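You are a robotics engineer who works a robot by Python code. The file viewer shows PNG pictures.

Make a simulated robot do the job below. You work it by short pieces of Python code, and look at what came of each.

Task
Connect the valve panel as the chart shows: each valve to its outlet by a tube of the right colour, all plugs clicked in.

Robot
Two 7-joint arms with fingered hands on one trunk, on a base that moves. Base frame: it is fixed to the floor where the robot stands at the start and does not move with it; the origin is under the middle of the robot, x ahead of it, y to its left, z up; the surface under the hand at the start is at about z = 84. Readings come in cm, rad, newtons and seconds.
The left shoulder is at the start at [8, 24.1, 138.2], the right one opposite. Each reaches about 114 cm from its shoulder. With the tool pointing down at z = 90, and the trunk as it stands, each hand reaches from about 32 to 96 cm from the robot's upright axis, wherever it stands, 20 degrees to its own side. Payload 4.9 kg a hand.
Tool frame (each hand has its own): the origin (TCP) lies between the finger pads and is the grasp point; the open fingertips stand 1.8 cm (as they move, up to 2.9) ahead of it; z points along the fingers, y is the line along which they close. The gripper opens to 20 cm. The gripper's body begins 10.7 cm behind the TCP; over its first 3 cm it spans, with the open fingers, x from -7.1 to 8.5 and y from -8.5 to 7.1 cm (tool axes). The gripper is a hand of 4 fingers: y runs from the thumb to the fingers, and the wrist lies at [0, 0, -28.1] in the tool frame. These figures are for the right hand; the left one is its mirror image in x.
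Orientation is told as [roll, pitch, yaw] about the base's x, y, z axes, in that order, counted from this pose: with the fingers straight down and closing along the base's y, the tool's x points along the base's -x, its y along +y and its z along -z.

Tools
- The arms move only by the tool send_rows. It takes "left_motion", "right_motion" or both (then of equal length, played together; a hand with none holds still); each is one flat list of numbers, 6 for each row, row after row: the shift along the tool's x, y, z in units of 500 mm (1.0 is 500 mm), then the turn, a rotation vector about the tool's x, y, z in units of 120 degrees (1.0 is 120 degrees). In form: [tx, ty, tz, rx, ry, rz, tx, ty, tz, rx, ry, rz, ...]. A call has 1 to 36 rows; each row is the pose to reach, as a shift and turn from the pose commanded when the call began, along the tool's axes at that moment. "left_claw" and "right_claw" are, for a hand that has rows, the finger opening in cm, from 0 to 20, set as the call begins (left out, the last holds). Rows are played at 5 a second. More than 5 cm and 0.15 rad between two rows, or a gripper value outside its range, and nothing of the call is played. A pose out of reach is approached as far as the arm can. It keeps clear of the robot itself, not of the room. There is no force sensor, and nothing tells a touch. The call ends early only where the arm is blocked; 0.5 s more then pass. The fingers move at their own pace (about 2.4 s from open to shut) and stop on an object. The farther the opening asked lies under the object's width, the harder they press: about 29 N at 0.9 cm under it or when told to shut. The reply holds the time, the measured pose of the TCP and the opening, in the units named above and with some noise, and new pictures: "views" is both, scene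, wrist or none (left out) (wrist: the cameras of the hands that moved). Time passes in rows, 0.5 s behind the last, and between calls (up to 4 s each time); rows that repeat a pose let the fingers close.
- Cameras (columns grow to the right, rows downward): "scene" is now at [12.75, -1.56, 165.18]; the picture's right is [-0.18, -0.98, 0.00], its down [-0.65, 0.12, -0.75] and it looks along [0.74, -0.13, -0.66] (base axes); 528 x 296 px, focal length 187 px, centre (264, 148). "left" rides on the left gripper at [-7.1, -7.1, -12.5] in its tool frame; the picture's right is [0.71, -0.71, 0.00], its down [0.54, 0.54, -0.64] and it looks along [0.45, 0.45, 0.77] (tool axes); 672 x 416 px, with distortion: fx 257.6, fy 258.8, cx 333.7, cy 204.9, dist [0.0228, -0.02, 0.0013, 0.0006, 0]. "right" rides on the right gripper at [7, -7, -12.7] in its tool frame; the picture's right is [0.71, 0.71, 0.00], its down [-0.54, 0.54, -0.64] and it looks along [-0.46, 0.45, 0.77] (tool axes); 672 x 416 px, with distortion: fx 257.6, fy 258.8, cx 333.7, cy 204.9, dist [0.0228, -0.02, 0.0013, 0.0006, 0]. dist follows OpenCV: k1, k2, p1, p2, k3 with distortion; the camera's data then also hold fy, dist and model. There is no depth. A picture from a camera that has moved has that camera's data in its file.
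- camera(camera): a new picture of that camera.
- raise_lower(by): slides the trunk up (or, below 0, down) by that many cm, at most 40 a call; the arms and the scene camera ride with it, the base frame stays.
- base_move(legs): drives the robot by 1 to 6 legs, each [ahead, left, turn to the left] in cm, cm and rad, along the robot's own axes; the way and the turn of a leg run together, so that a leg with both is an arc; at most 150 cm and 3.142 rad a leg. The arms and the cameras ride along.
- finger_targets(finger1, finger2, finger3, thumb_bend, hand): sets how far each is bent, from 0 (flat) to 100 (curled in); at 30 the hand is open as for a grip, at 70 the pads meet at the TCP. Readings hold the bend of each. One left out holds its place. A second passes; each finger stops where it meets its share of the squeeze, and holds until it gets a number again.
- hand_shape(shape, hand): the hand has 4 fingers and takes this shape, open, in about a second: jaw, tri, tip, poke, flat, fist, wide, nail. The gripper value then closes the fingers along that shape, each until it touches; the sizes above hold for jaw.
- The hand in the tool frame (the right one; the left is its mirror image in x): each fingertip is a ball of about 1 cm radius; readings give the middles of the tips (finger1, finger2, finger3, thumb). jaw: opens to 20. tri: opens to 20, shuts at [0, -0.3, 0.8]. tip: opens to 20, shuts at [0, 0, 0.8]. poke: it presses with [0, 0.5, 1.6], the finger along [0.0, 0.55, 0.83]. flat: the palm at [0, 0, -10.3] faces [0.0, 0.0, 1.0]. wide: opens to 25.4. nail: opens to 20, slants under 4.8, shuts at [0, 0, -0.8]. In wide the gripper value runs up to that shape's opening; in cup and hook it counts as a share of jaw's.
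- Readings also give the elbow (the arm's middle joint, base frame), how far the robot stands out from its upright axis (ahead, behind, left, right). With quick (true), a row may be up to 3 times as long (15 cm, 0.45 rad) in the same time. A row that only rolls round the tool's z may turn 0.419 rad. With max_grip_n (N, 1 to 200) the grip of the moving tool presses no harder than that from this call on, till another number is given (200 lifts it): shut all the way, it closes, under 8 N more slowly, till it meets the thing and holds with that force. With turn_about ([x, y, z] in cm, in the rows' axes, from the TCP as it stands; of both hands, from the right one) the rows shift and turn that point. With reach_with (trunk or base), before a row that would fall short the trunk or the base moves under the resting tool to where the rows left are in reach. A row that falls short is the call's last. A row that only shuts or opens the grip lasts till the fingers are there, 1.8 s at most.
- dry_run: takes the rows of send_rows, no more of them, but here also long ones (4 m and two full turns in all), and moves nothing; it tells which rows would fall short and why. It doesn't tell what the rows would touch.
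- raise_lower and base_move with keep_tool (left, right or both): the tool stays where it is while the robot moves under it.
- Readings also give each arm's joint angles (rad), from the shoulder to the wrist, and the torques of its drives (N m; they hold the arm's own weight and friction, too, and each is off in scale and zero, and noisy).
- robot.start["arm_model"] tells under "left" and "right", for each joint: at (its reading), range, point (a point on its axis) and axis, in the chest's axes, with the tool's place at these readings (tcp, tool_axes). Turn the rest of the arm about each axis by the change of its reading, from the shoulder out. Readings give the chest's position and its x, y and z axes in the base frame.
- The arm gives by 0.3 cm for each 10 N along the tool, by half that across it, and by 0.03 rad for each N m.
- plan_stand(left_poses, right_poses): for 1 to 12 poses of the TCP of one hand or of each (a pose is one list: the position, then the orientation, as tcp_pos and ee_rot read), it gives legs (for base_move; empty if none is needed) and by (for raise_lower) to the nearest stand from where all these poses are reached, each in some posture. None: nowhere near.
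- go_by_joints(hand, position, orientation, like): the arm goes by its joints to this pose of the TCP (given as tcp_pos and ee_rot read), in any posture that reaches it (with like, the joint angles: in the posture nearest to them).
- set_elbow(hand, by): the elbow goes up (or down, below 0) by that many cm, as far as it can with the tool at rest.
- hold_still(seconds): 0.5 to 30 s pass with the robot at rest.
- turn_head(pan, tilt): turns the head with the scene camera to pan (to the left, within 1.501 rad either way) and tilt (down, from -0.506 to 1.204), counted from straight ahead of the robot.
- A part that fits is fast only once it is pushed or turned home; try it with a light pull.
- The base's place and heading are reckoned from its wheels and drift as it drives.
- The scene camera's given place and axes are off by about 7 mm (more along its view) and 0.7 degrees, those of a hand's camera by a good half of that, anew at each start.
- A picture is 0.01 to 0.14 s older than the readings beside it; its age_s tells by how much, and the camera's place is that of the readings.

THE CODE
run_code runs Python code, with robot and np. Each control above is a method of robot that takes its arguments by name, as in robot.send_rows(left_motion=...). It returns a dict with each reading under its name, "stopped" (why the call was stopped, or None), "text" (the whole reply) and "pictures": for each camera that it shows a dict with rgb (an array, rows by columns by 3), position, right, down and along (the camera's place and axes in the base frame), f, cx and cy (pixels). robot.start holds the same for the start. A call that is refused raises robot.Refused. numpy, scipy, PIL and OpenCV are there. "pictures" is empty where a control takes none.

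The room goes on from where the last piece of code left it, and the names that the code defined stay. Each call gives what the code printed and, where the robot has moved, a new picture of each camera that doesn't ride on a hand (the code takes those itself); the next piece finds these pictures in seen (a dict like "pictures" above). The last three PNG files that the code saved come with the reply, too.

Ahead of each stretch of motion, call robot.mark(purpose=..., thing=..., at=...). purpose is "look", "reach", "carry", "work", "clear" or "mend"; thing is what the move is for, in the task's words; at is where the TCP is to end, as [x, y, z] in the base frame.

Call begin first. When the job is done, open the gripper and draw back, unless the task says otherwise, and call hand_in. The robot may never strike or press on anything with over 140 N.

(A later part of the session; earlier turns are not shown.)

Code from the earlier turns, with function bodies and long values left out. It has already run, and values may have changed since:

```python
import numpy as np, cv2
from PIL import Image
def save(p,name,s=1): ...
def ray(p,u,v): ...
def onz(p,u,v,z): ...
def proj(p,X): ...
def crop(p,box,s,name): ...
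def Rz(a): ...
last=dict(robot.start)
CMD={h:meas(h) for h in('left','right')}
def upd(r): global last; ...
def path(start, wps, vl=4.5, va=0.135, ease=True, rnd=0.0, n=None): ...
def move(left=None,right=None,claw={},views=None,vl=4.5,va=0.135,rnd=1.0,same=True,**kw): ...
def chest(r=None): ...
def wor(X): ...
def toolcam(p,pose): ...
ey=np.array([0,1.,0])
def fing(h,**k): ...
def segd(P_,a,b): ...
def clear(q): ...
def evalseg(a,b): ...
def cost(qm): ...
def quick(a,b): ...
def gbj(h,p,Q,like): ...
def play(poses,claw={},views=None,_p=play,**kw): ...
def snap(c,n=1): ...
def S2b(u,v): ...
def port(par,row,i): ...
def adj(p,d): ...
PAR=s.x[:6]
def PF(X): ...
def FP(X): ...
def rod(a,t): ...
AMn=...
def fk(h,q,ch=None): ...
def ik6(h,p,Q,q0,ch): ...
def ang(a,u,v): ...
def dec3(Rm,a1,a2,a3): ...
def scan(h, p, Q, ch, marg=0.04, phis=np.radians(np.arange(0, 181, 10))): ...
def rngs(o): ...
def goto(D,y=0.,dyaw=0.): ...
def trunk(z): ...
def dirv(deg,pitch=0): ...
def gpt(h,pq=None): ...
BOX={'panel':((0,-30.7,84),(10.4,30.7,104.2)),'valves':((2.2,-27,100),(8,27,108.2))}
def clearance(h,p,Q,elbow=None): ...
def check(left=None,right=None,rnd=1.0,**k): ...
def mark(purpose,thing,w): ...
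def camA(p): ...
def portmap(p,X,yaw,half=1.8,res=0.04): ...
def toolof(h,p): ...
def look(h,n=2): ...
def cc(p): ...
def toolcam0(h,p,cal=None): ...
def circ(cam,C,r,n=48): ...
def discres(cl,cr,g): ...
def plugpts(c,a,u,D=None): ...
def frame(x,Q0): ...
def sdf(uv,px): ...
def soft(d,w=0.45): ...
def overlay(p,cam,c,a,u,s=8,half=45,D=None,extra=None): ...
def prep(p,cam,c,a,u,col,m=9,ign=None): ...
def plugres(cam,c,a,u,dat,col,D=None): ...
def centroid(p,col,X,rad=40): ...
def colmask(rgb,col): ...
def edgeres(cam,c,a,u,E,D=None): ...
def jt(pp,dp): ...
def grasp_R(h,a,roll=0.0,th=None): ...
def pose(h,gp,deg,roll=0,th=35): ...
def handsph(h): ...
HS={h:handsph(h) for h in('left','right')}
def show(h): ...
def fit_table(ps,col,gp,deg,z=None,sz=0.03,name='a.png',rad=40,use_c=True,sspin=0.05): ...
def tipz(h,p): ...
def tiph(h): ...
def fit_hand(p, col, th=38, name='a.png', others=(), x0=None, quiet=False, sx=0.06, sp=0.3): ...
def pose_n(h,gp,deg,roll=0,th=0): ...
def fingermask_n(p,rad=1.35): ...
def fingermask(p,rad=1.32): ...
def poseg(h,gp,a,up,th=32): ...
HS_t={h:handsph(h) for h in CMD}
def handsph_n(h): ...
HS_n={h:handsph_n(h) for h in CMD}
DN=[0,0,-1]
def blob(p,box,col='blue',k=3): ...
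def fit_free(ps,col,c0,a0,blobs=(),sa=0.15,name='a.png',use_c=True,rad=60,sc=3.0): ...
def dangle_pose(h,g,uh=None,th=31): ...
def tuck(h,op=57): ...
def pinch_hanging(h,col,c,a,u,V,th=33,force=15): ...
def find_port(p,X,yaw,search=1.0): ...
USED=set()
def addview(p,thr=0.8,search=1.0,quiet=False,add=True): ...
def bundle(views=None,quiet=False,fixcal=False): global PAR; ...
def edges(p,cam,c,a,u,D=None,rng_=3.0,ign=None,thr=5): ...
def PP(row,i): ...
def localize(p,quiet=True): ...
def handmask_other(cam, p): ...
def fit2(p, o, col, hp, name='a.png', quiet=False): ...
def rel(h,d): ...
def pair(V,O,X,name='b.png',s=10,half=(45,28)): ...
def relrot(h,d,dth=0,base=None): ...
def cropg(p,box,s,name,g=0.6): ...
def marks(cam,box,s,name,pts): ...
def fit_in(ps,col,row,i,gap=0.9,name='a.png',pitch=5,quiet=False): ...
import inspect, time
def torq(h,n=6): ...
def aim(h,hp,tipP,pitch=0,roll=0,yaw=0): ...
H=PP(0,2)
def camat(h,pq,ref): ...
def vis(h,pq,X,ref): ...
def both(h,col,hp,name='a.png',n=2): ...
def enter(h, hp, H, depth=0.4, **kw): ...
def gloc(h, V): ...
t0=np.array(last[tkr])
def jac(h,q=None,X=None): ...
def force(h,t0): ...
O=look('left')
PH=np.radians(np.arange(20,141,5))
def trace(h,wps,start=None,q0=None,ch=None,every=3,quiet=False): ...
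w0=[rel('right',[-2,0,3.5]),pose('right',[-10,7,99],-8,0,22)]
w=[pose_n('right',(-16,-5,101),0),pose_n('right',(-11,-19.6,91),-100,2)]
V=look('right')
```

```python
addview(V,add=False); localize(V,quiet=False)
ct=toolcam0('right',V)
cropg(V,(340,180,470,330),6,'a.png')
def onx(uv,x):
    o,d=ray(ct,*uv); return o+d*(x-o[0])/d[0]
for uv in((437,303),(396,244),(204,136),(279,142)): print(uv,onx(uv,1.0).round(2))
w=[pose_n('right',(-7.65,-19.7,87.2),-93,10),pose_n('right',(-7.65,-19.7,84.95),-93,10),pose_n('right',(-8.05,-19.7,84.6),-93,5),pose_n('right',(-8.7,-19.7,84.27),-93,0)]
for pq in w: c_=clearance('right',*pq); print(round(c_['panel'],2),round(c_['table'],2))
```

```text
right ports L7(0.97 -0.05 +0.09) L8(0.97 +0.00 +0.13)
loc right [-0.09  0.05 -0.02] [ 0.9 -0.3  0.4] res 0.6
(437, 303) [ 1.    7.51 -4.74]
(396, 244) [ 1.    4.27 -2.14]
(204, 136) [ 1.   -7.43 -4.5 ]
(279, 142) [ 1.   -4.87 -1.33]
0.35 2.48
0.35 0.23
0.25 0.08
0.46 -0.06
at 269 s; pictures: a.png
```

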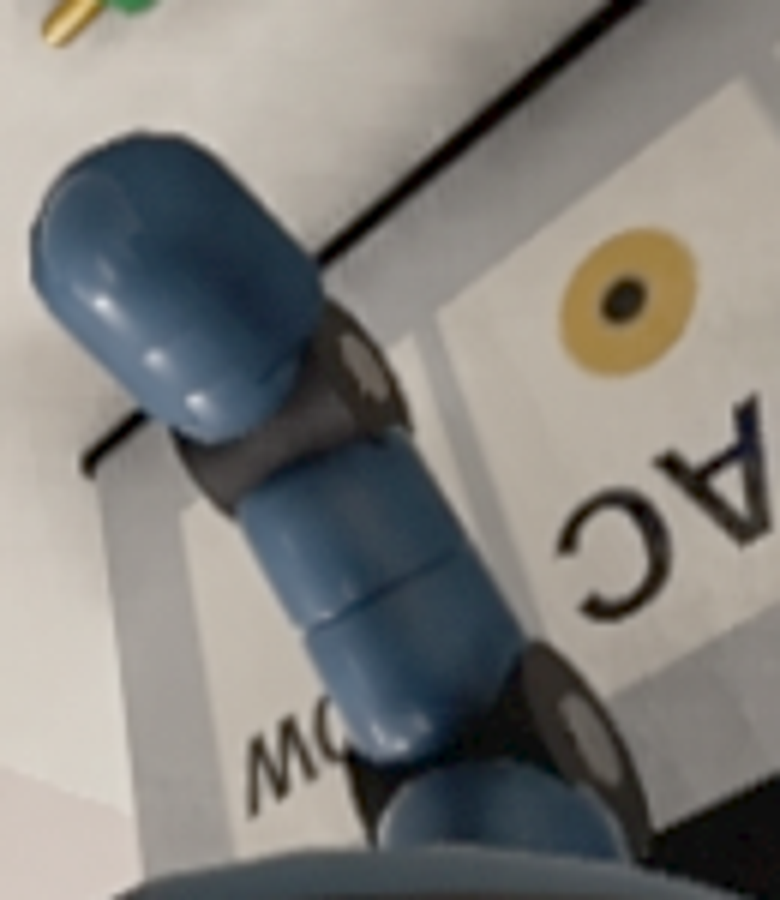

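```python
for h in CMD:
    S=HS_n[h]; m=(np.abs(S[:,0])<0.01)&(np.abs(np.abs(S[:,1])-7)<0.01); S[m,1]=np.sign(S[m,1])*7.35
def safe(lim=0.15,**W):
    ok=check(**W)
    for h,w in W.items():
        for pq in path(CMD[h],w,vl=1.5,va=0.07,rnd=1.0):
            c_=clearance(h,*pq); ok&=min(v for k,v in c_.items() if k!='table')>lim and c_['table']>-0.25
    assert ok,'not safe'
w=[pose_n('right',(-7.8,-19.4,87.0),-110,8.5),pose_n('right',(-7.75,-19.4,84.88),-110,8.5),pose_n('right',(-8.25,-19.55,84.55),-104,4.5),pose_n('right',(-8.9,-19.7,84.27),-95,0)]
safe(right=w); mark('reach','green tube, right plug',w)
ps=path(CMD['right'],w[:2],1.5,0.07,rnd=0.5)+path(w[1],w[2:],0.4,0.06,ease=False); play({'right':ps})
V=look('right'); c,deg=fit_table([V],'green',(-8.3,-19.6,84.8),-94,sspin=0.3); show('right'); cropg(V,(260,120,420,250),6,'b.png')
```

```text
right 6 rows {'panel': 0.3, 'valves': 4.2, 'table': -0.1} unreach [] end [ 30 120]
hands gap 35.2 max grip dist 57.4
green [ -8.15 -19.49  84.86] yaw -95.5 pitch/spin [ 0.1 -0. ] rms px 0.22 n 100
right grip [ -8.75 -19.58  83.51] q [ 1.1   0.96 -2.1   1.96  0.79 -1.4   1.19] elbow [-29.72 -54.19 122.66] tips [[14.62, -0.02, -1.29], [0.05, 2.3, -0.7], [-14.27, 0.0, -0.97], [0.05, -2.26, -0.64]]
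at 272 s; pictures: scene, a.png, b.png
```

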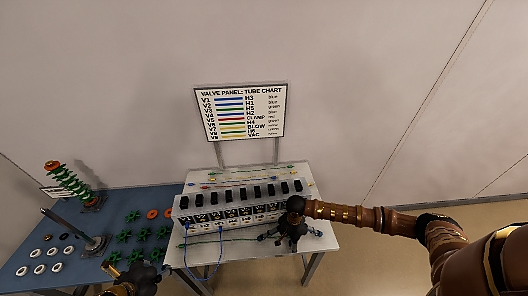

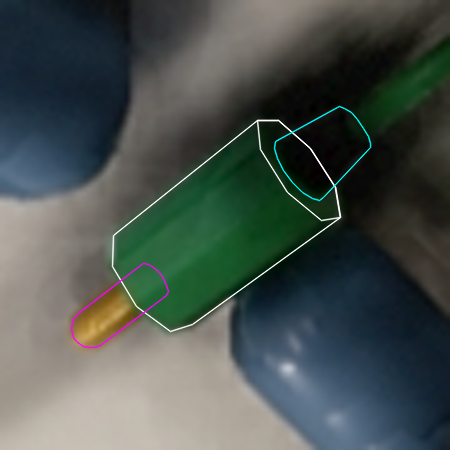

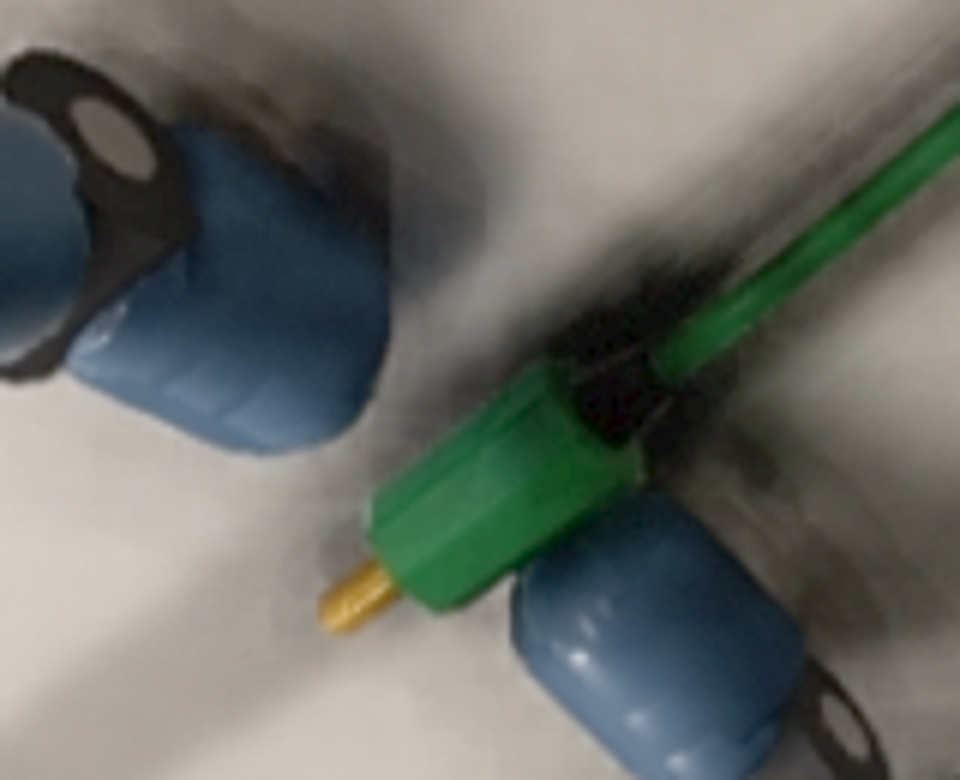

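```python
def nail_close(h,col,lift=(0,0,1)):
    mark('reach',col+' tube, plug on the table',[CMD[h]])
    play({h:[CMD[h]]},claw={h:0},max_grip_n=5)
    for k in range(3):
        o=last[h+'_opening']; print('opening',o,last[h+'_fingertips'][1],last[h+'_fingertips'][3])
        if o<1.35: break
        upd(robot.hold_still(seconds=0.5))
    w=[rel(h,np.array(lift)*3.2)]; mark('carry',col+' tube',w); play({h:path(CMD[h],w,0.8,ease=False)})
    print('opening',last[h+'_opening'],last[h+'_fingertips'])
nail_close('right','green',(-0.15,0,1))
V=look('right'); cropg(V,(260,120,420,250),6,'b.png')
```

```text
opening 1.12 [-0.05, 1.64, -0.82] [0.01, -1.45, -0.74]
opening 1.12 [[12.38, 0.03, 0.34], [-0.05, 1.64, -0.82], [-12.55, 0.07, 0.3], [0.01, -1.45, -0.74]]
at 275 s; pictures: scene, b.png
```

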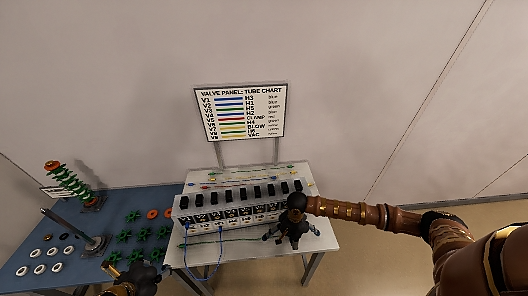

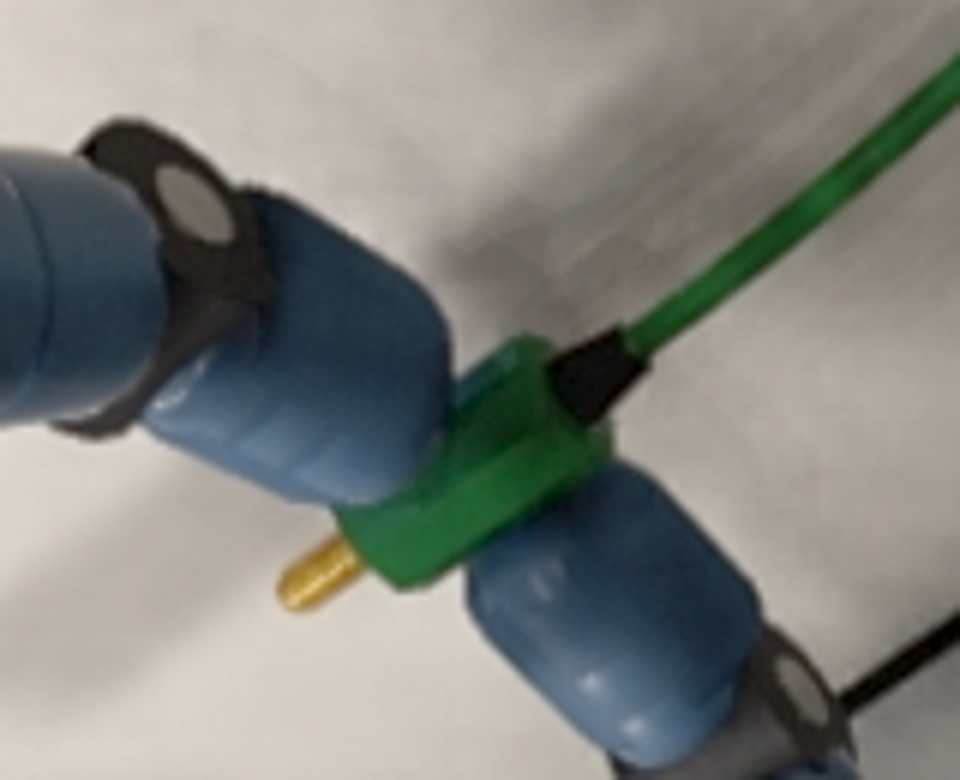

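```python
def qual(h,pq,ch=None):
    s=scan(h,*pq,ch or chest(),marg=0.02,phis=PH[::2]); m=AMn[h]
    return max([np.minimum(o[1]-m['lo'],m['hi']-o[1]).min() for o in s],default=0)
def chest_at(D,y,z):
    c,C=chest(); p=PF(c); return FP([-D+(p[0]+57.2),y+p[1]-0.3,z]),C
print(PF(chest()[0]),PF(wor([0,0,0])))
print('A top')
for g in((-14,-10,151),(-8,-10,151),(-14,-2,151),(-4,-6,161)):
    print(g); 
    for roll in(30,45,59,75): print('  ',roll,[round(qual('right',pose_n('right',g,deg,roll)),2) for deg in(-90,-60,-30,0)])
print('B top')
for g in((-14,8,151),(-8,8,151),(-8,0,151),(-8,16,151),(0,8,161)):
    print(g,[[round(qual('left',poseg('left',g,dirv(d,p),Rz(np.radians(d))@ey,31)),2) for d in(-30,0,30,60)] for p in(-30,0)],[round(qual('left',poseg('left',g,dirv(180+d),Rz(np.radians(d))@ey,31)),2) for d in(0,30,60)])
print('pinch',[[round(qual(h,dangle_pose(h,g)),2) for h in('left','right')] for g in((-14,-4,102),(-14,4,102),(-20,0,102),(-8,0,112),(-14,10,102))])
```

```text
[-57.02  -0.09 149.8 ] [-57.15  -0.39   0.  ]
A top
(-14, -10, 151)
   30 [np.float64(0.09), np.float64(0.07), np.float64(0.15), np.float64(0.29)]
   45 [0, 0, 0, np.float64(0.24)]
   59 [0, 0, 0, np.float64(0.19)]
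   75 [0, 0, 0, np.float64(0.16)]
(-8, -10, 151)
   30 [np.float64(0.18), np.float64(0.18), np.float64(0.27), np.float64(0.43)]
   45 [np.float64(0.02), 0, np.float64(0.14), np.float64(0.38)]
   59 [0, 0, np.float64(0.04), np.float64(0.34)]
   75 [0, 0, 0, np.float64(0.31)]
(-14, -2, 151)
   30 [np.float64(0.16), np.float64(0.13), np.float64(0.18), np.float64(0.31)]
   45 [np.float64(0.05), 0, np.float64(0.03), np.float64(0.23)]
   59 [0, 0, 0, np.float64(0.16)]
   75 [0, 0, 0, np.float64(0.11)]
(-4, -6, 161)
   30 [np.float64(0.08), np.float64(0.26), np.float64(0.33), np.float64(0.35)]
   45 [np.float64(0.13), np.float64(0.27), np.float64(0.39), np.float64(0.5)]
   59 [np.float64(0.08), np.float64(0.09), np.float64(0.25), np.float64(0.54)]
   75 [0, 0, np.float64(0.12), np.float64(0.46)]
B top
(-14, 8, 151) [[np.float64(0.19), 0, 0, 0], [np.float64(0.13), 0, 0, 0]] [np.float64(0.43), np.float64(0.15), 0]
(-8, 8, 151) [[np.float64(0.34), 0, 0, 0], [np.float64(0.28), 0, 0, 0]] [np.float64(0.42), np.float64(0.31), 0]
(-8, 0, 151) [[np.float64(0.3), 0, 0, 0], [np.float64(0.24), 0, 0, 0]] [np.float64(0.52), np.float64(0.26), 0]
(-8, 16, 151) [[np.float64(0.41), np.float64(0.05), 0, 0], [np.float64(0.36), 0, 0, 0]] [np.float64(0.3), np.float64(0.39), 0]
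(0, 8, 161) [[np.float64(0.63), np.float64(0.25), 0, 0], [np.float64(0.53), np.float64(0.13), 0, 0]] [np.float64(0.38), np.float64(0.56), np.float64(0.16)]
pinch [[np.float64(0.43), np.float64(0.43)], [np.float64(0.43), np.float64(0.43)], [np.float64(0.31), np.float64(0.31)], [np.float64(0.4), np.float64(0.39)], [np.float64(0.46), np.float64(0.45)]]
at 275 s; pictures: none, as the robot has not moved
```

```python
print(last['left_fingertips'])
wr=[pose_n('right',(-9.5,-19,104),-95,0),pose_n('right',(-9,-18,119),-85,8),pose_n('right',(-8,-16,128),-55,20),pose_n('right',(-8,-9,135),-25,32),pose_n('right',(-8,-8,151),0,45)]
wl=[pose('left',(-17,33,101),0,-10,33),dangle_pose('left',(-16,14,105)),dangle_pose('left',(-14,2,102.5))]
trace('right',wr,every=6); trace('left',wl,every=6)
pr_=path(CMD['right'],wr,3.0,0.11,rnd=1.5); pl_=path(CMD['left'],wl,3.5,0.135,rnd=1.5); print(len(pr_),len(pl_))
def checkp(P,lim=0.15):
    N=max(len(v) for v in P.values()); ps={h:(list(P[h])+[P[h][-1]]*(N-len(P[h])) if h in P else [CMD[h]]*N) for h in CMD}; ok=True
    for h in P:
        cl=[clearance(h,*x) for x in ps[h]]; mn={k:round(float(min(c[k] for c in cl)),1) for k in cl[0]}
        bad=[i for i,x in enumerate(ps[h]) if i%2==0 and not scan(h,*x,chest(),marg=0.03,phis=np.radians([30,50,70,90,100,110,120,130]))]
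        ok&=not bad and min(v for k,v in mn.items() if k!='table')>lim and mn['table']>-0.3; print(h,N,'rows',{k:v for k,v in mn.items() if v<6},'unreach',bad)
    dd=[]
    for a,b in zip(ps['left'],ps['right']):
        A=a[0]+HS['left'][:,:3]@a[1].T;B=b[0]+HS['right'][:,:3]@b[1].T
        dd.append((np.linalg.norm(A[:,None]-B[None],axis=2)-HS['left'][:,3][:,None]-HS['right'][:,3][None]).min())
    print('hands gap',round(min(dd),1),'max grip dist',round(max(np.linalg.norm(gpt('left',a)-gpt('right',b)) for a,b in zip(ps['left'],ps['right'])),1))
    return ok and min(dd)>2
pl_=[CMD['left']]*(len(pr_)-len(pl_))+pl_
assert checkp({'left':pl_,'right':pr_})
mark('carry','green tube',wr); play({'left':pl_,'right':pr_})
V=look('left');O=look('right'); save(V,'a.png',1.5) if False else save(V,'a.png',2); save(O,'b.png',2); print(last['right_opening']); show('left'); show('right')
```

```text
[[-2.95, 0.03, 0.78], [-0.06, -0.64, -1.56], [3.04, 0.06, 0.91], [-0.04, 3.33, -5.46]]
  0 75 [ 1.09  1.02 -2.06  2.06  0.87 -1.46  1.23] [ 20 130]
  6 75 [ 1.    1.27 -1.59  2.42  1.24 -1.75  1.32] [ 60 130]
  12 75 [ 1.06  1.4  -1.3   2.52  1.44 -1.53  0.66] [ 50 120]
  18 55 [ 0.91  1.33 -0.87  2.24  1.96 -1.52 -0.12] [ 25 110]
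  19 55 [ 0.9   1.36 -0.85  2.19  2.02 -1.51 -0.19] [ 25 110]
right rows 20 max jump 0.14 margin 0.04 bad []
  0 110 [ 1.65  1.43 -2.54  2.48  0.05 -0.93 -1.71] [ 20 110]
  6 105 [ 1.52  1.52 -2.26  2.49  0.87 -0.81 -1.49] [ 20 135]
  12 105 [ 1.42  1.49 -2.21  2.29  1.67 -0.63 -1.46] [ 25 135]
  18 100 [ 1.29  1.34 -2.27  2.17  2.08 -0.45 -1.36] [ 20 130]
  20 100 [ 1.11  1.32 -2.29  2.15  1.98 -0.3  -1.19] [ 20 120]
left rows 21 max jump 0.44 margin 0.03 bad [2, 3]
28 22
left 28 rows {} unreach [8, 10]
right 28 rows {'panel': 0.8, 'valves': 3.1, 'table': 4.6} unreach []
hands gap 28.0 max grip dist 56.5
Traceback (most recent call last):
  File "code118", line 19, in <module>
    assert checkp({'left':pl_,'right':pr_})
           ~~~~~~^^^^^^^^^^^^^^^^^^^^^^^^^^
AssertionError
at 275 s; pictures: none, as the robot has not moved
```

```python
wr=[pose_n('right',(-9.5,-19,104),-95,0),pose_n('right',(-6.5,-17.5,119),-85,4),pose_n('right',(-6,-16,128),-55,15),pose_n('right',(-7,-9,135),-25,30),pose_n('right',(-8,-8,151),0,45)]
wl=[pose('left',(-12,27,102),0,-20,30),dangle_pose('left',(-14,10,104)),dangle_pose('left',(-14,2,102.5))]
trace('right',wr,every=60); trace('left',wl,every=60)
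pr_=path(CMD['right'],wr,3.0,0.11,rnd=1.5); pl_=path(CMD['left'],wl,3.5,0.135,rnd=1.5); pl_=[CMD['left']]*(len(pr_)-len(pl_))+pl_
assert checkp({'left':pl_,'right':pr_})
mark('carry','green tube',wr); play({'left':pl_,'right':pr_})
V=look('left');O=look('right'); save(V,'a.png',2); save(O,'b.png',2); print(last['right_opening']); show('left'); show('right')
```

```text
0 75 [ 1.09  1.02 -2.06  2.05  0.87 -1.46  1.23] [ 20 130]
  20 55 [ 0.9   1.36 -0.85  2.19  2.02 -1.51 -0.19] [ 25 110]
right rows 21 max jump 0.13 margin 0.13 bad []
  0 110 [ 1.59  1.43 -2.53  2.45  0.07 -0.94 -1.68] [ 20 110]
  19 95 [ 1.16  1.26 -2.26  2.15  1.86 -0.37 -1.11] [ 20 120]
left rows 20 max jump 0.15 margin 0.04 bad []
left 28 rows {} unreach []
right 28 rows {'panel': 0.8, 'valves': 2.9, 'table': 4.6} unreach []
hands gap 24.9 max grip dist 56.4
left off by [ 0.26  0.11 -0.11] [ 0.   -0.01 -0.  ]
right off by [0.33 0.25 0.14] [-0.01 -0.    0.  ]
1.12
left grip [-13.91   2.27 102.38] q [ 1.22  1.2  -2.23  2.16  1.74 -0.46 -1.04] elbow [-32.47  61.4  131.15] tips [[-2.95, 0.03, 0.78], [-0.02, -0.38, -1.53], [3.04, 0.06, 0.91], [0.01, 3.27, -5.28]]
right grip [ -7.95  -7.02 150.57] q [ 0.91  1.38 -0.85  2.21  2.03 -1.48 -0.17] elbow [-19.11 -56.99 144.31] tips [[12.22, -0.03, 0.38], [0.1, 1.66, -0.82], [-12.39, 0.03, 0.34], [0.01, -1.45, -0.74]]
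at 283 s; pictures: scene, a.png, b.png
```

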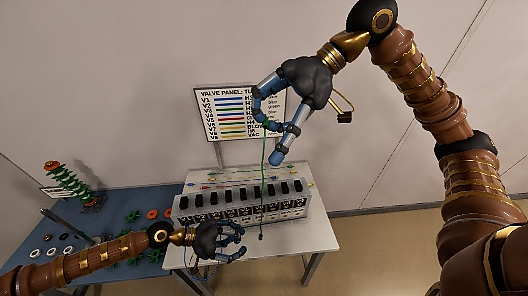

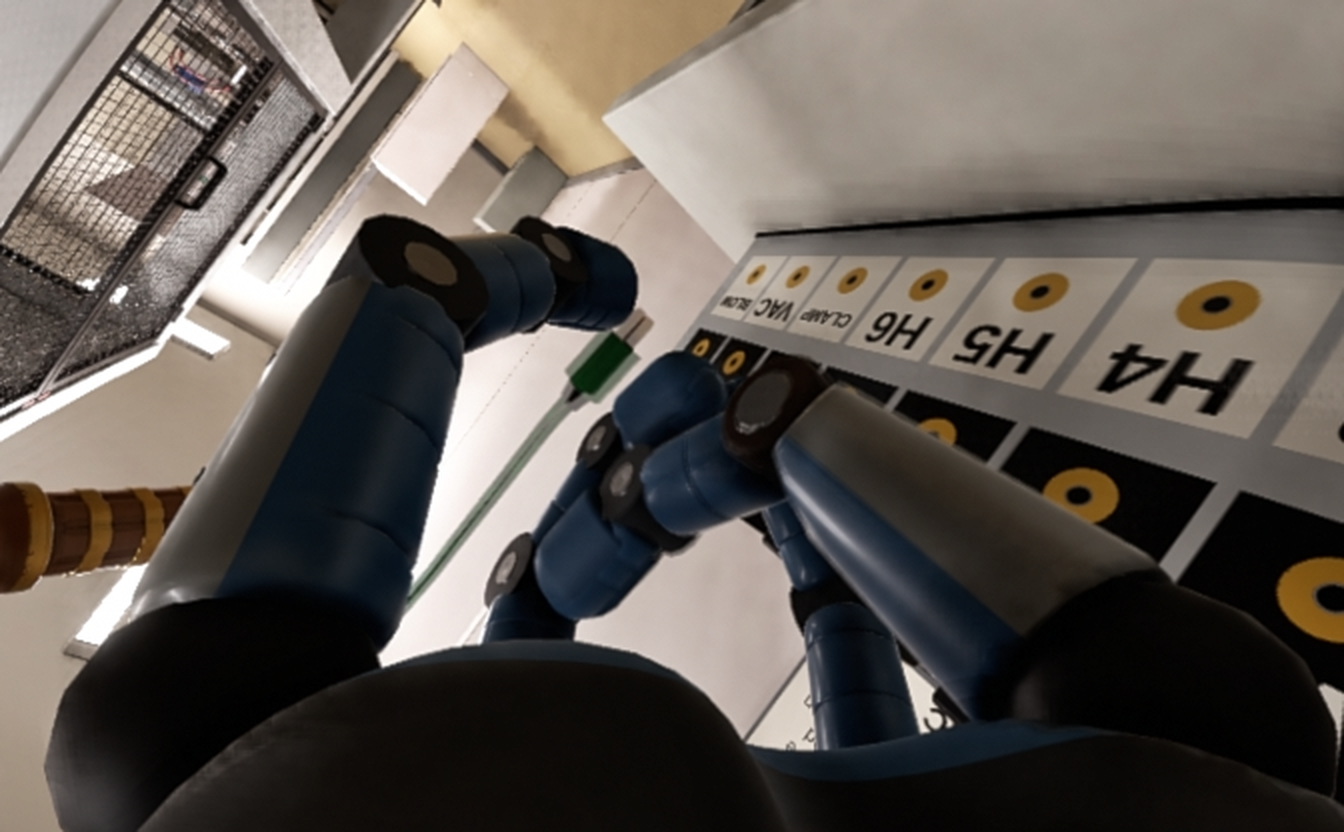

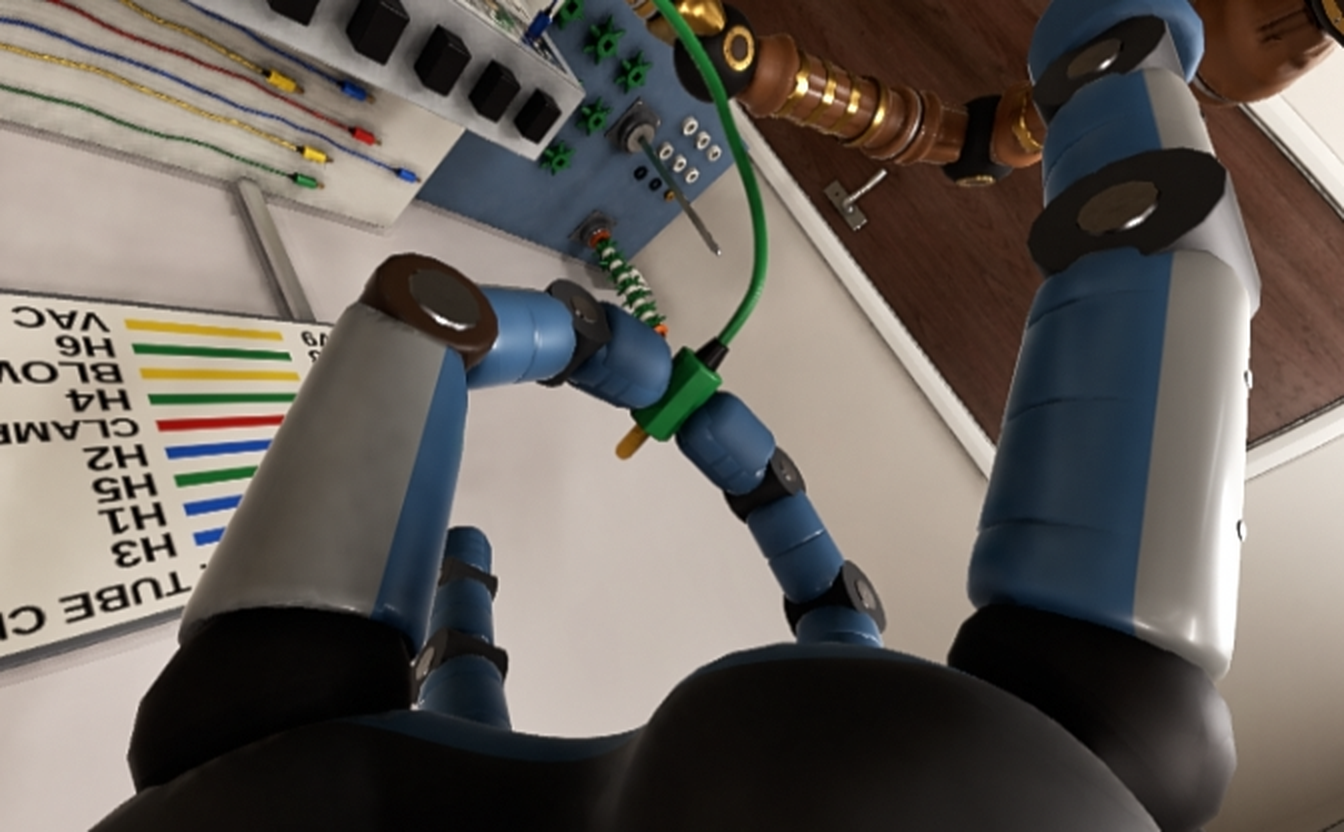

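```python
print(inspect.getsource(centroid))
def settle(h,col,c0,tol=0.6,nmax=40,rad=70):
    hist=[]
    for k in range(nmax):
        V=look(h,1); uv=np.array(centroid(V,col,FP(c0),rad)); hist.append(uv)
        if len(hist)>=4 and np.ptp(np.array(hist[-4:]),axis=0).max()<tol: break
        time.sleep(0.33)
    print('settle',k,np.array(hist).round(1)[[0,min(1,k),-2,-1]].tolist()); return look(h,2)
V=settle('left','green',(-14,-8,102.5))
c,a,u=fit_free([V],'green',(-14,-8,102.5),DN); cropg(V,(240,120,400,250),6,'b.png')
```

```text
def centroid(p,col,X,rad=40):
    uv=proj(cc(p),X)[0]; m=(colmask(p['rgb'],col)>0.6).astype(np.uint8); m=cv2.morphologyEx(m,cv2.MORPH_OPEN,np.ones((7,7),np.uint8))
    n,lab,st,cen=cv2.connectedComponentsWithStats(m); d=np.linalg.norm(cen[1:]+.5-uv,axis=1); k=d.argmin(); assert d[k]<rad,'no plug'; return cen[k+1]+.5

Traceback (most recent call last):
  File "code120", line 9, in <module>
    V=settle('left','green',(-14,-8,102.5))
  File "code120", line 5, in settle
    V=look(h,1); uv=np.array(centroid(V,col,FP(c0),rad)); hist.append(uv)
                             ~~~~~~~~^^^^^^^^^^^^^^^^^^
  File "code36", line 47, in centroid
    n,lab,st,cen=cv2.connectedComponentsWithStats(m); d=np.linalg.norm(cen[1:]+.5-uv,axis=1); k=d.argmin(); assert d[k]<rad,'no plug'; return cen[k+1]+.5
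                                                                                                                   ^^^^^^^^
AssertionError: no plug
at 298 s; pictures: none, as the robot has not moved
```

```python
V=look('left',2); cropg(V,(240,120,400,250),6,'b.png'); print(proj(cc(V),FP((-14,-8,102.5))),V['rgb'][180:186,298:304].mean((0,1)))
m=colmask(V['rgb'],'green')[120:250,240:400]; Image.fromarray(cv2.resize((m*255).astype(np.uint8),None,fx=4,fy=4)).save('a.png')
```

```text
[[296.07 160.14]] [225.47 212.   205.31]
at 301 s; pictures: b.png, a.png
```

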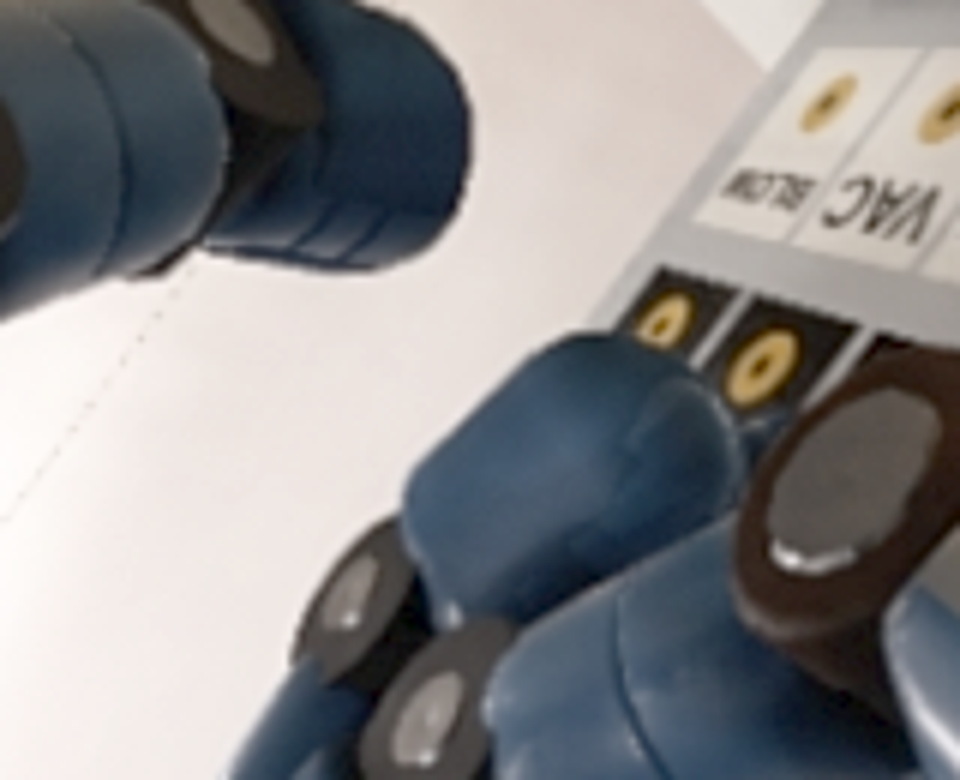

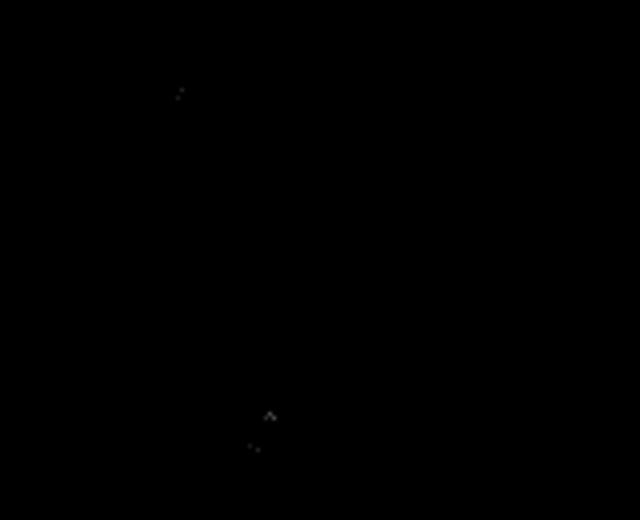

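```python
O=look('right',1); S=snap('scene',2); save(S,'a.png',3); save(O,'b.png',2); save(V,'c.png',2)
r=robot.camera(camera='right'); print({k:v for k,v in r.items() if k not in('pictures','text')})
```

```text
{'stopped': None, 'taken': ''}
at 301 s; pictures: a.png, b.png, c.png
```

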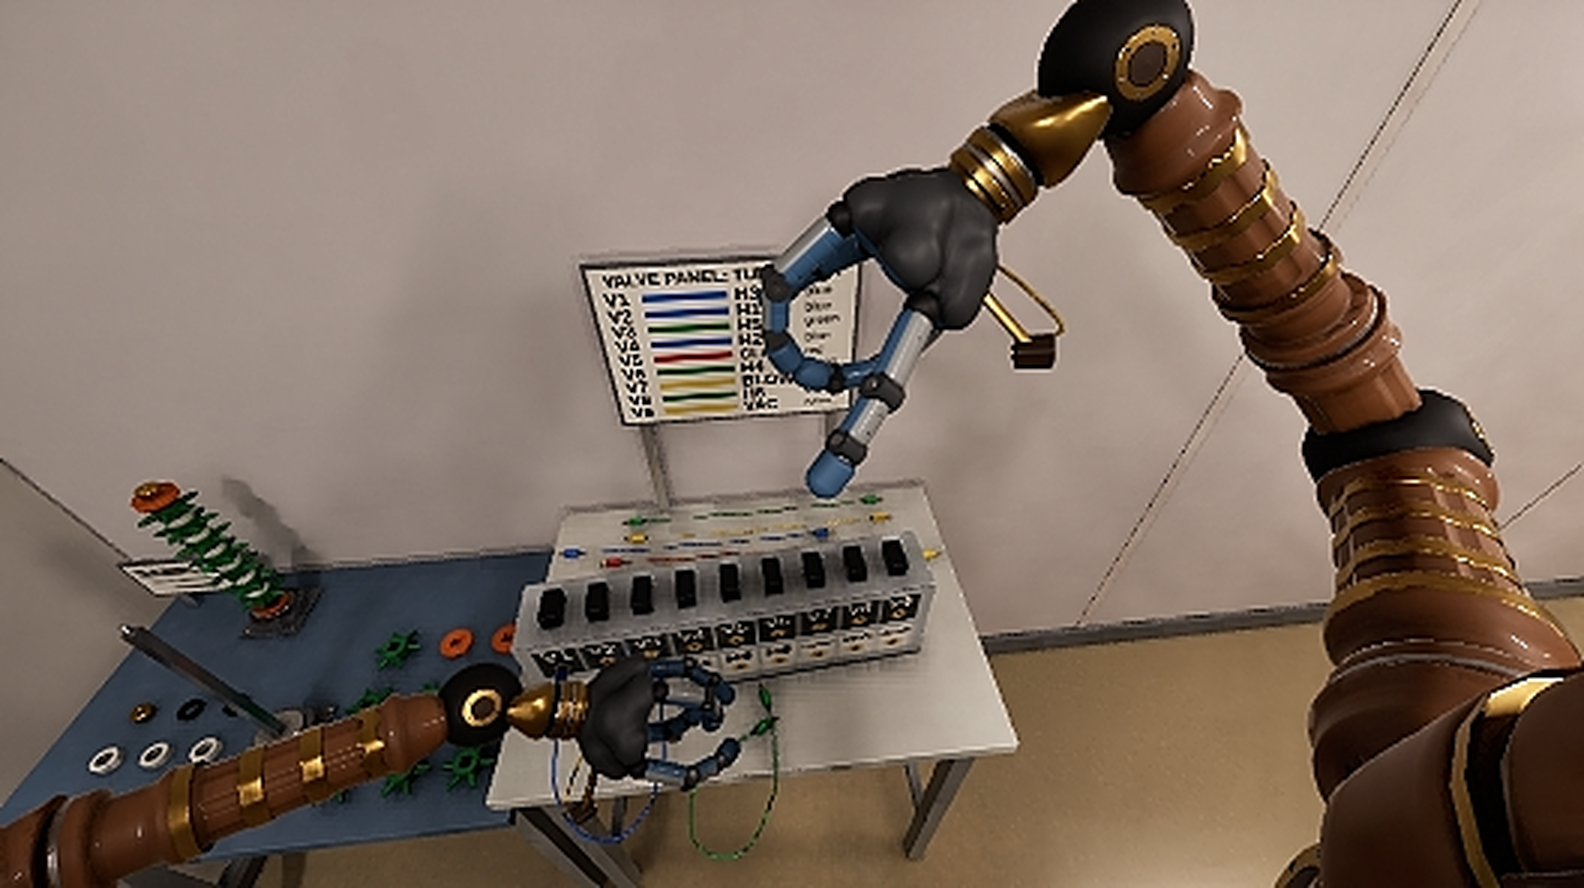

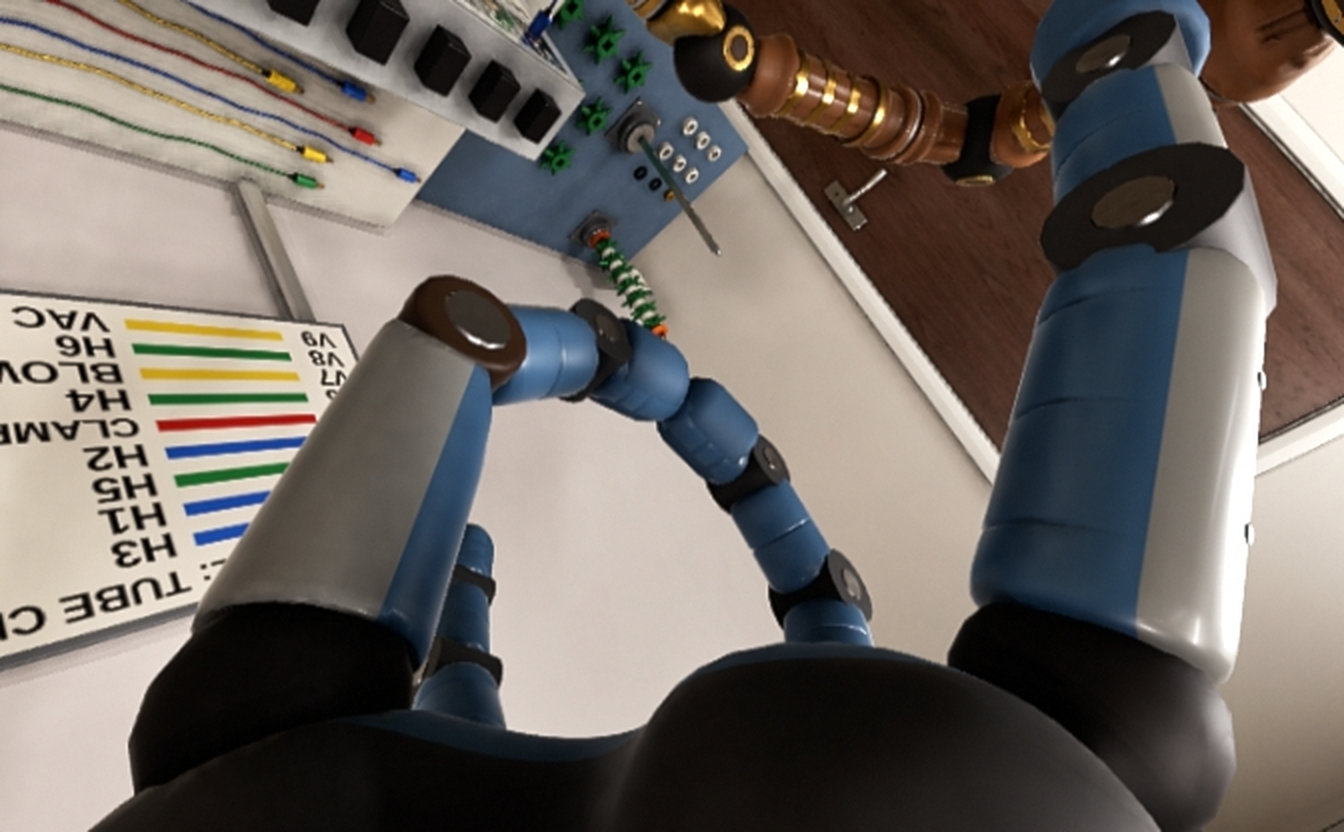

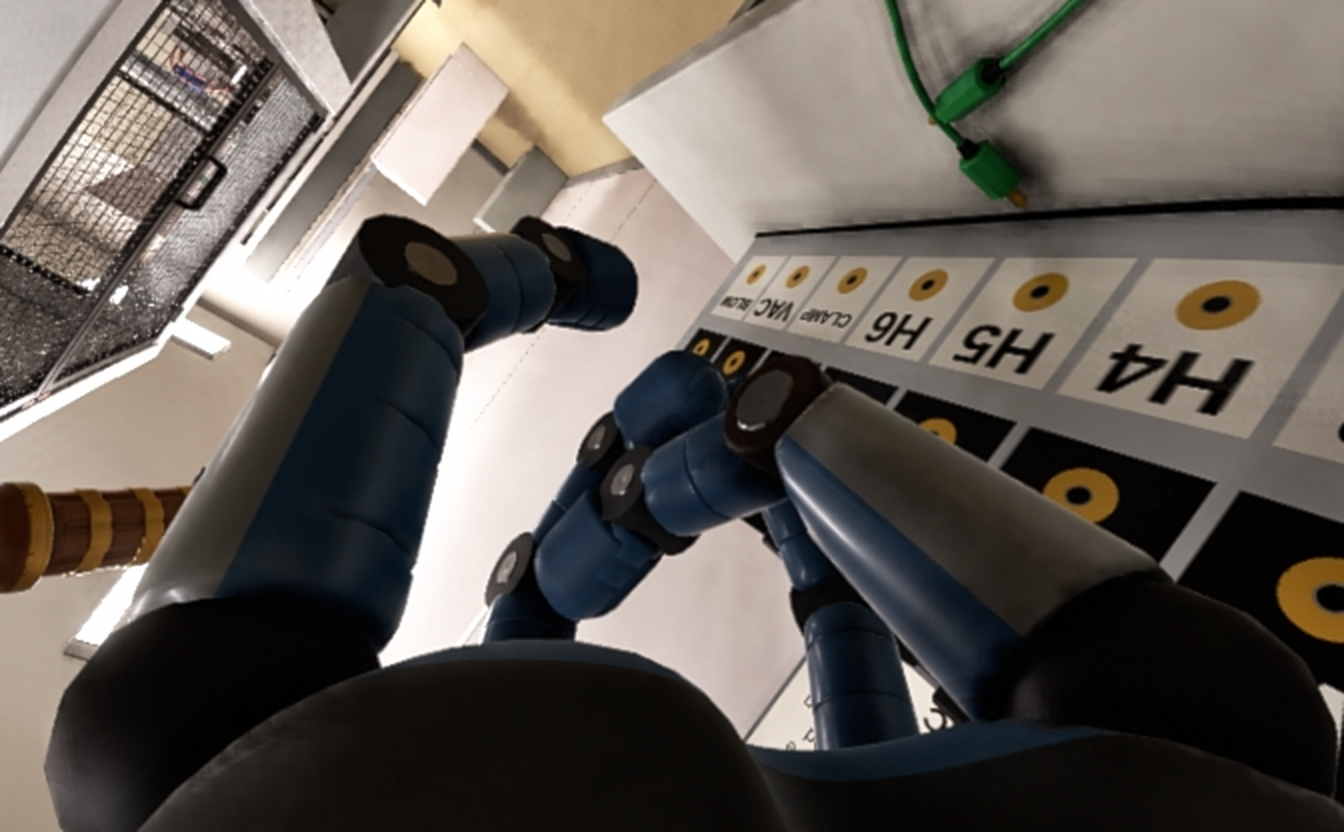

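```python
addview(V,add=False); localize(V,quiet=False)
cropg(V,(420,0,560,120),8,'b.png'); crop(S,(215,205,285,295),11,'c.png')
cam=cc(V)
for uv in((494,85),(509,99),(483,44),(466,61),(540,0),(520,19),(447,0),(455,35),(468,58)): print(uv,PF(onz(cam,*uv,84.8)).round(1))
c1,d1=fit_table([V],'green',PF(onz(cam,494,85,84.8)),5,name='a.png',rad=15)
c2,d2=fit_table([V],'green',PF(onz(cam,483,44,84.8)),-60,name='d.png',rad=15)
Image.fromarray(np.hstack([np.array(Image.open(n)) for n in('a.png','d.png')])).save('a.png'); Image.open('b.png').save('b.png'); Image.open('c.png').save('c.png')
```

```text
left ports L4(0.98 -0.16 +0.01) L5(0.96 -0.15 -0.01) L6(0.91 -0.17 -0.01) L7(0.84 -0.18 -0.04) U4(0.86 -0.15 -0.06)
loc left [-0.08  0.15  0.07] [-0.2  2.1  0.4] res 0.9
(494, 85) [-3.8 -3.7 84.8]
(509, 99) [-1.8 -3.  84.8]
(483, 44) [-8.4 -2.6 84.8]
(466, 61) [-7.2 -5.1 84.8]
(540, 0) [-10.2   2.8  84.8]
(520, 19) [-9.4  1.1 84.8]
(447, 0) [-13.1  -3.5  84.8]
(455, 35) [-10.1  -4.6  84.8]
(468, 58) [-7.5 -4.7 84.8]
green [-3.79 -3.63 84.84] yaw 11.8 pitch/spin [-4.   0.1] rms px 0.57 n 90
green [-8.19 -2.5  84.84] yaw -70.7 pitch/spin [-0.   3.6] rms px 0.23 n 83
at 301 s; pictures: a.png, b.png, c.png
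```

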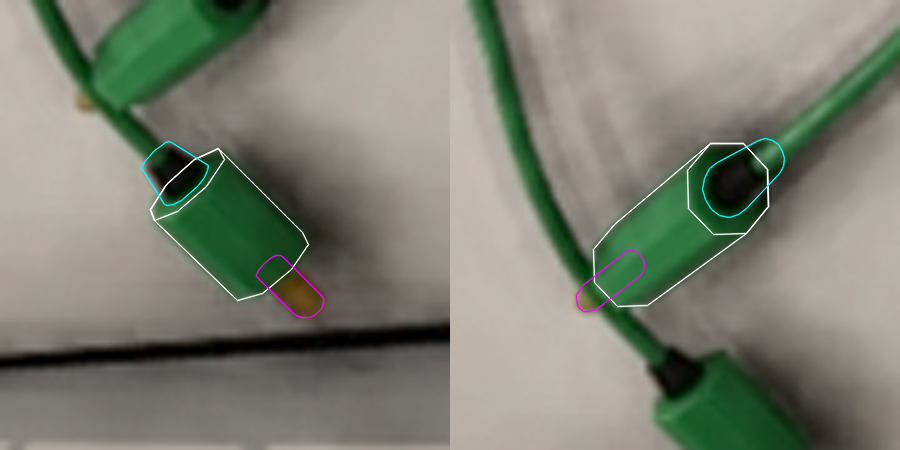

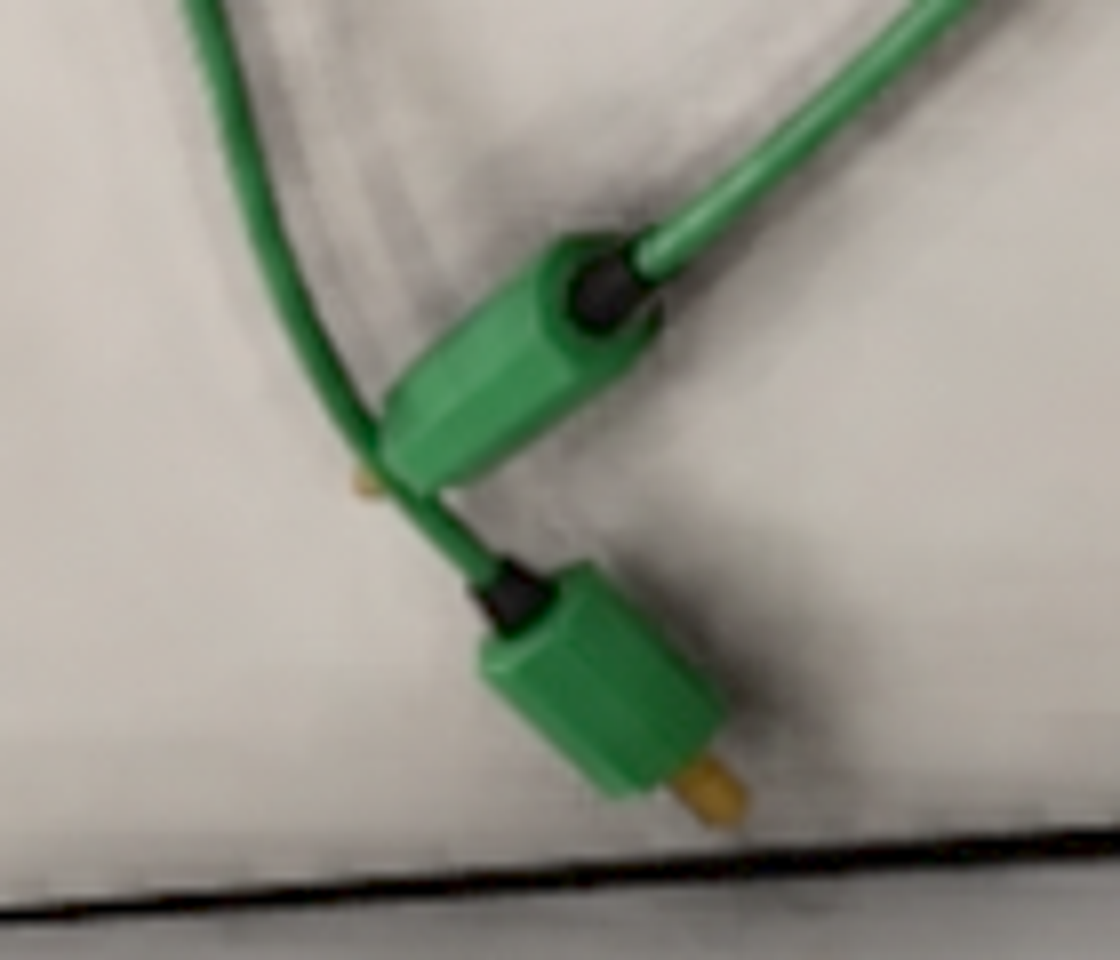

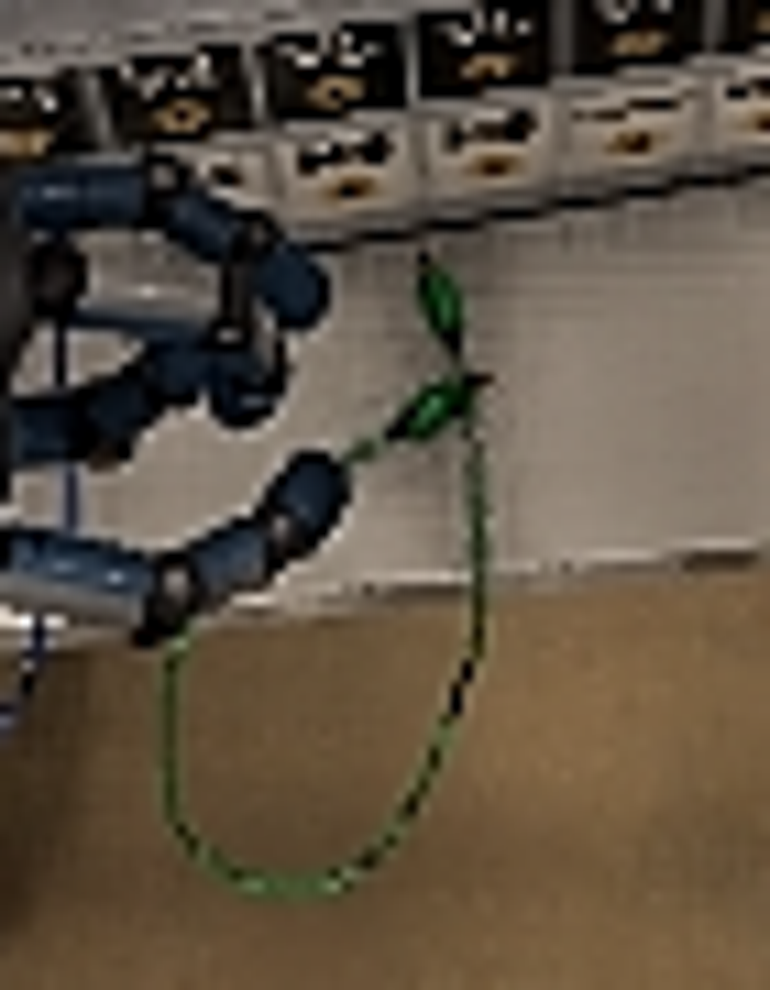

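```python
S0=S
def pose_loop(h,g,deg=-90,roll=22,th=8): return pose(h,g,deg,roll,th)
for r_ in(22,-22): print(r_,(Rz(-PAR[2])@pose('left',(0,0,0),-90,r_,8)[1]).round(2))
wl=[pose('left',(-22,4,93),-90,20,10)]
wr=[pose_n('right',(-12,-18,130),0,55),dangle_pose('right',(-15,-22,108))]
print(Rz(-PAR[2])@wr[-1][1]); trace('left',wl,every=60); trace('right',wr,every=60); trace('left',wl+[pose('left',(-22,3,78),-90,25,10)],every=60); check(left=wl,right=wr)
```

```text
22 [[-0.93  0.05  0.37]
 [-0.    0.99 -0.14]
 [-0.37 -0.13 -0.92]]
-22 [[-0.93 -0.05 -0.37]
 [-0.    0.99 -0.14]
 [ 0.37 -0.13 -0.92]]
[[-1.   -0.    0.  ]
 [ 0.    0.52  0.86]
 [ 0.    0.86 -0.52]]
  0 90 [ 1.23  1.2  -2.25  2.16  1.74 -0.42 -0.99] [ 20 120]
  22 20 [-1.34 -0.54  0.41  2.42  0.01 -1.58  2.55] [ 20 110]
left rows 23 max jump 2.82 margin 0.03 bad []
  0 55 [ 0.94  1.32 -0.88  2.23  2.01 -1.48 -0.21] [ 25 115]
  11 65 [ 1.83  0.94 -1.92  2.12  1.84 -1.29 -1.3 ] [ 25 120]
right rows 12 max jump 0.38 margin 0.02 bad []
  0 90 [ 1.23  1.2  -2.25  2.16  1.74 -0.42 -0.99] [ 20 120]
  26 20 [-1.35 -0.56  0.27  2.06 -0.18 -1.17  2.7 ] [ 20  35]
left rows 27 max jump 2.82 margin 0.04 bad []
left 23 rows {} unreach [] end [ 30 110]
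right 23 rows {'panel': 3.8, 'valves': 1.6} unreach [] end [ 30 120]
hands gap 18.8 max grip dist 49.0
at 301 s; pictures: none, as the robot has not moved
```

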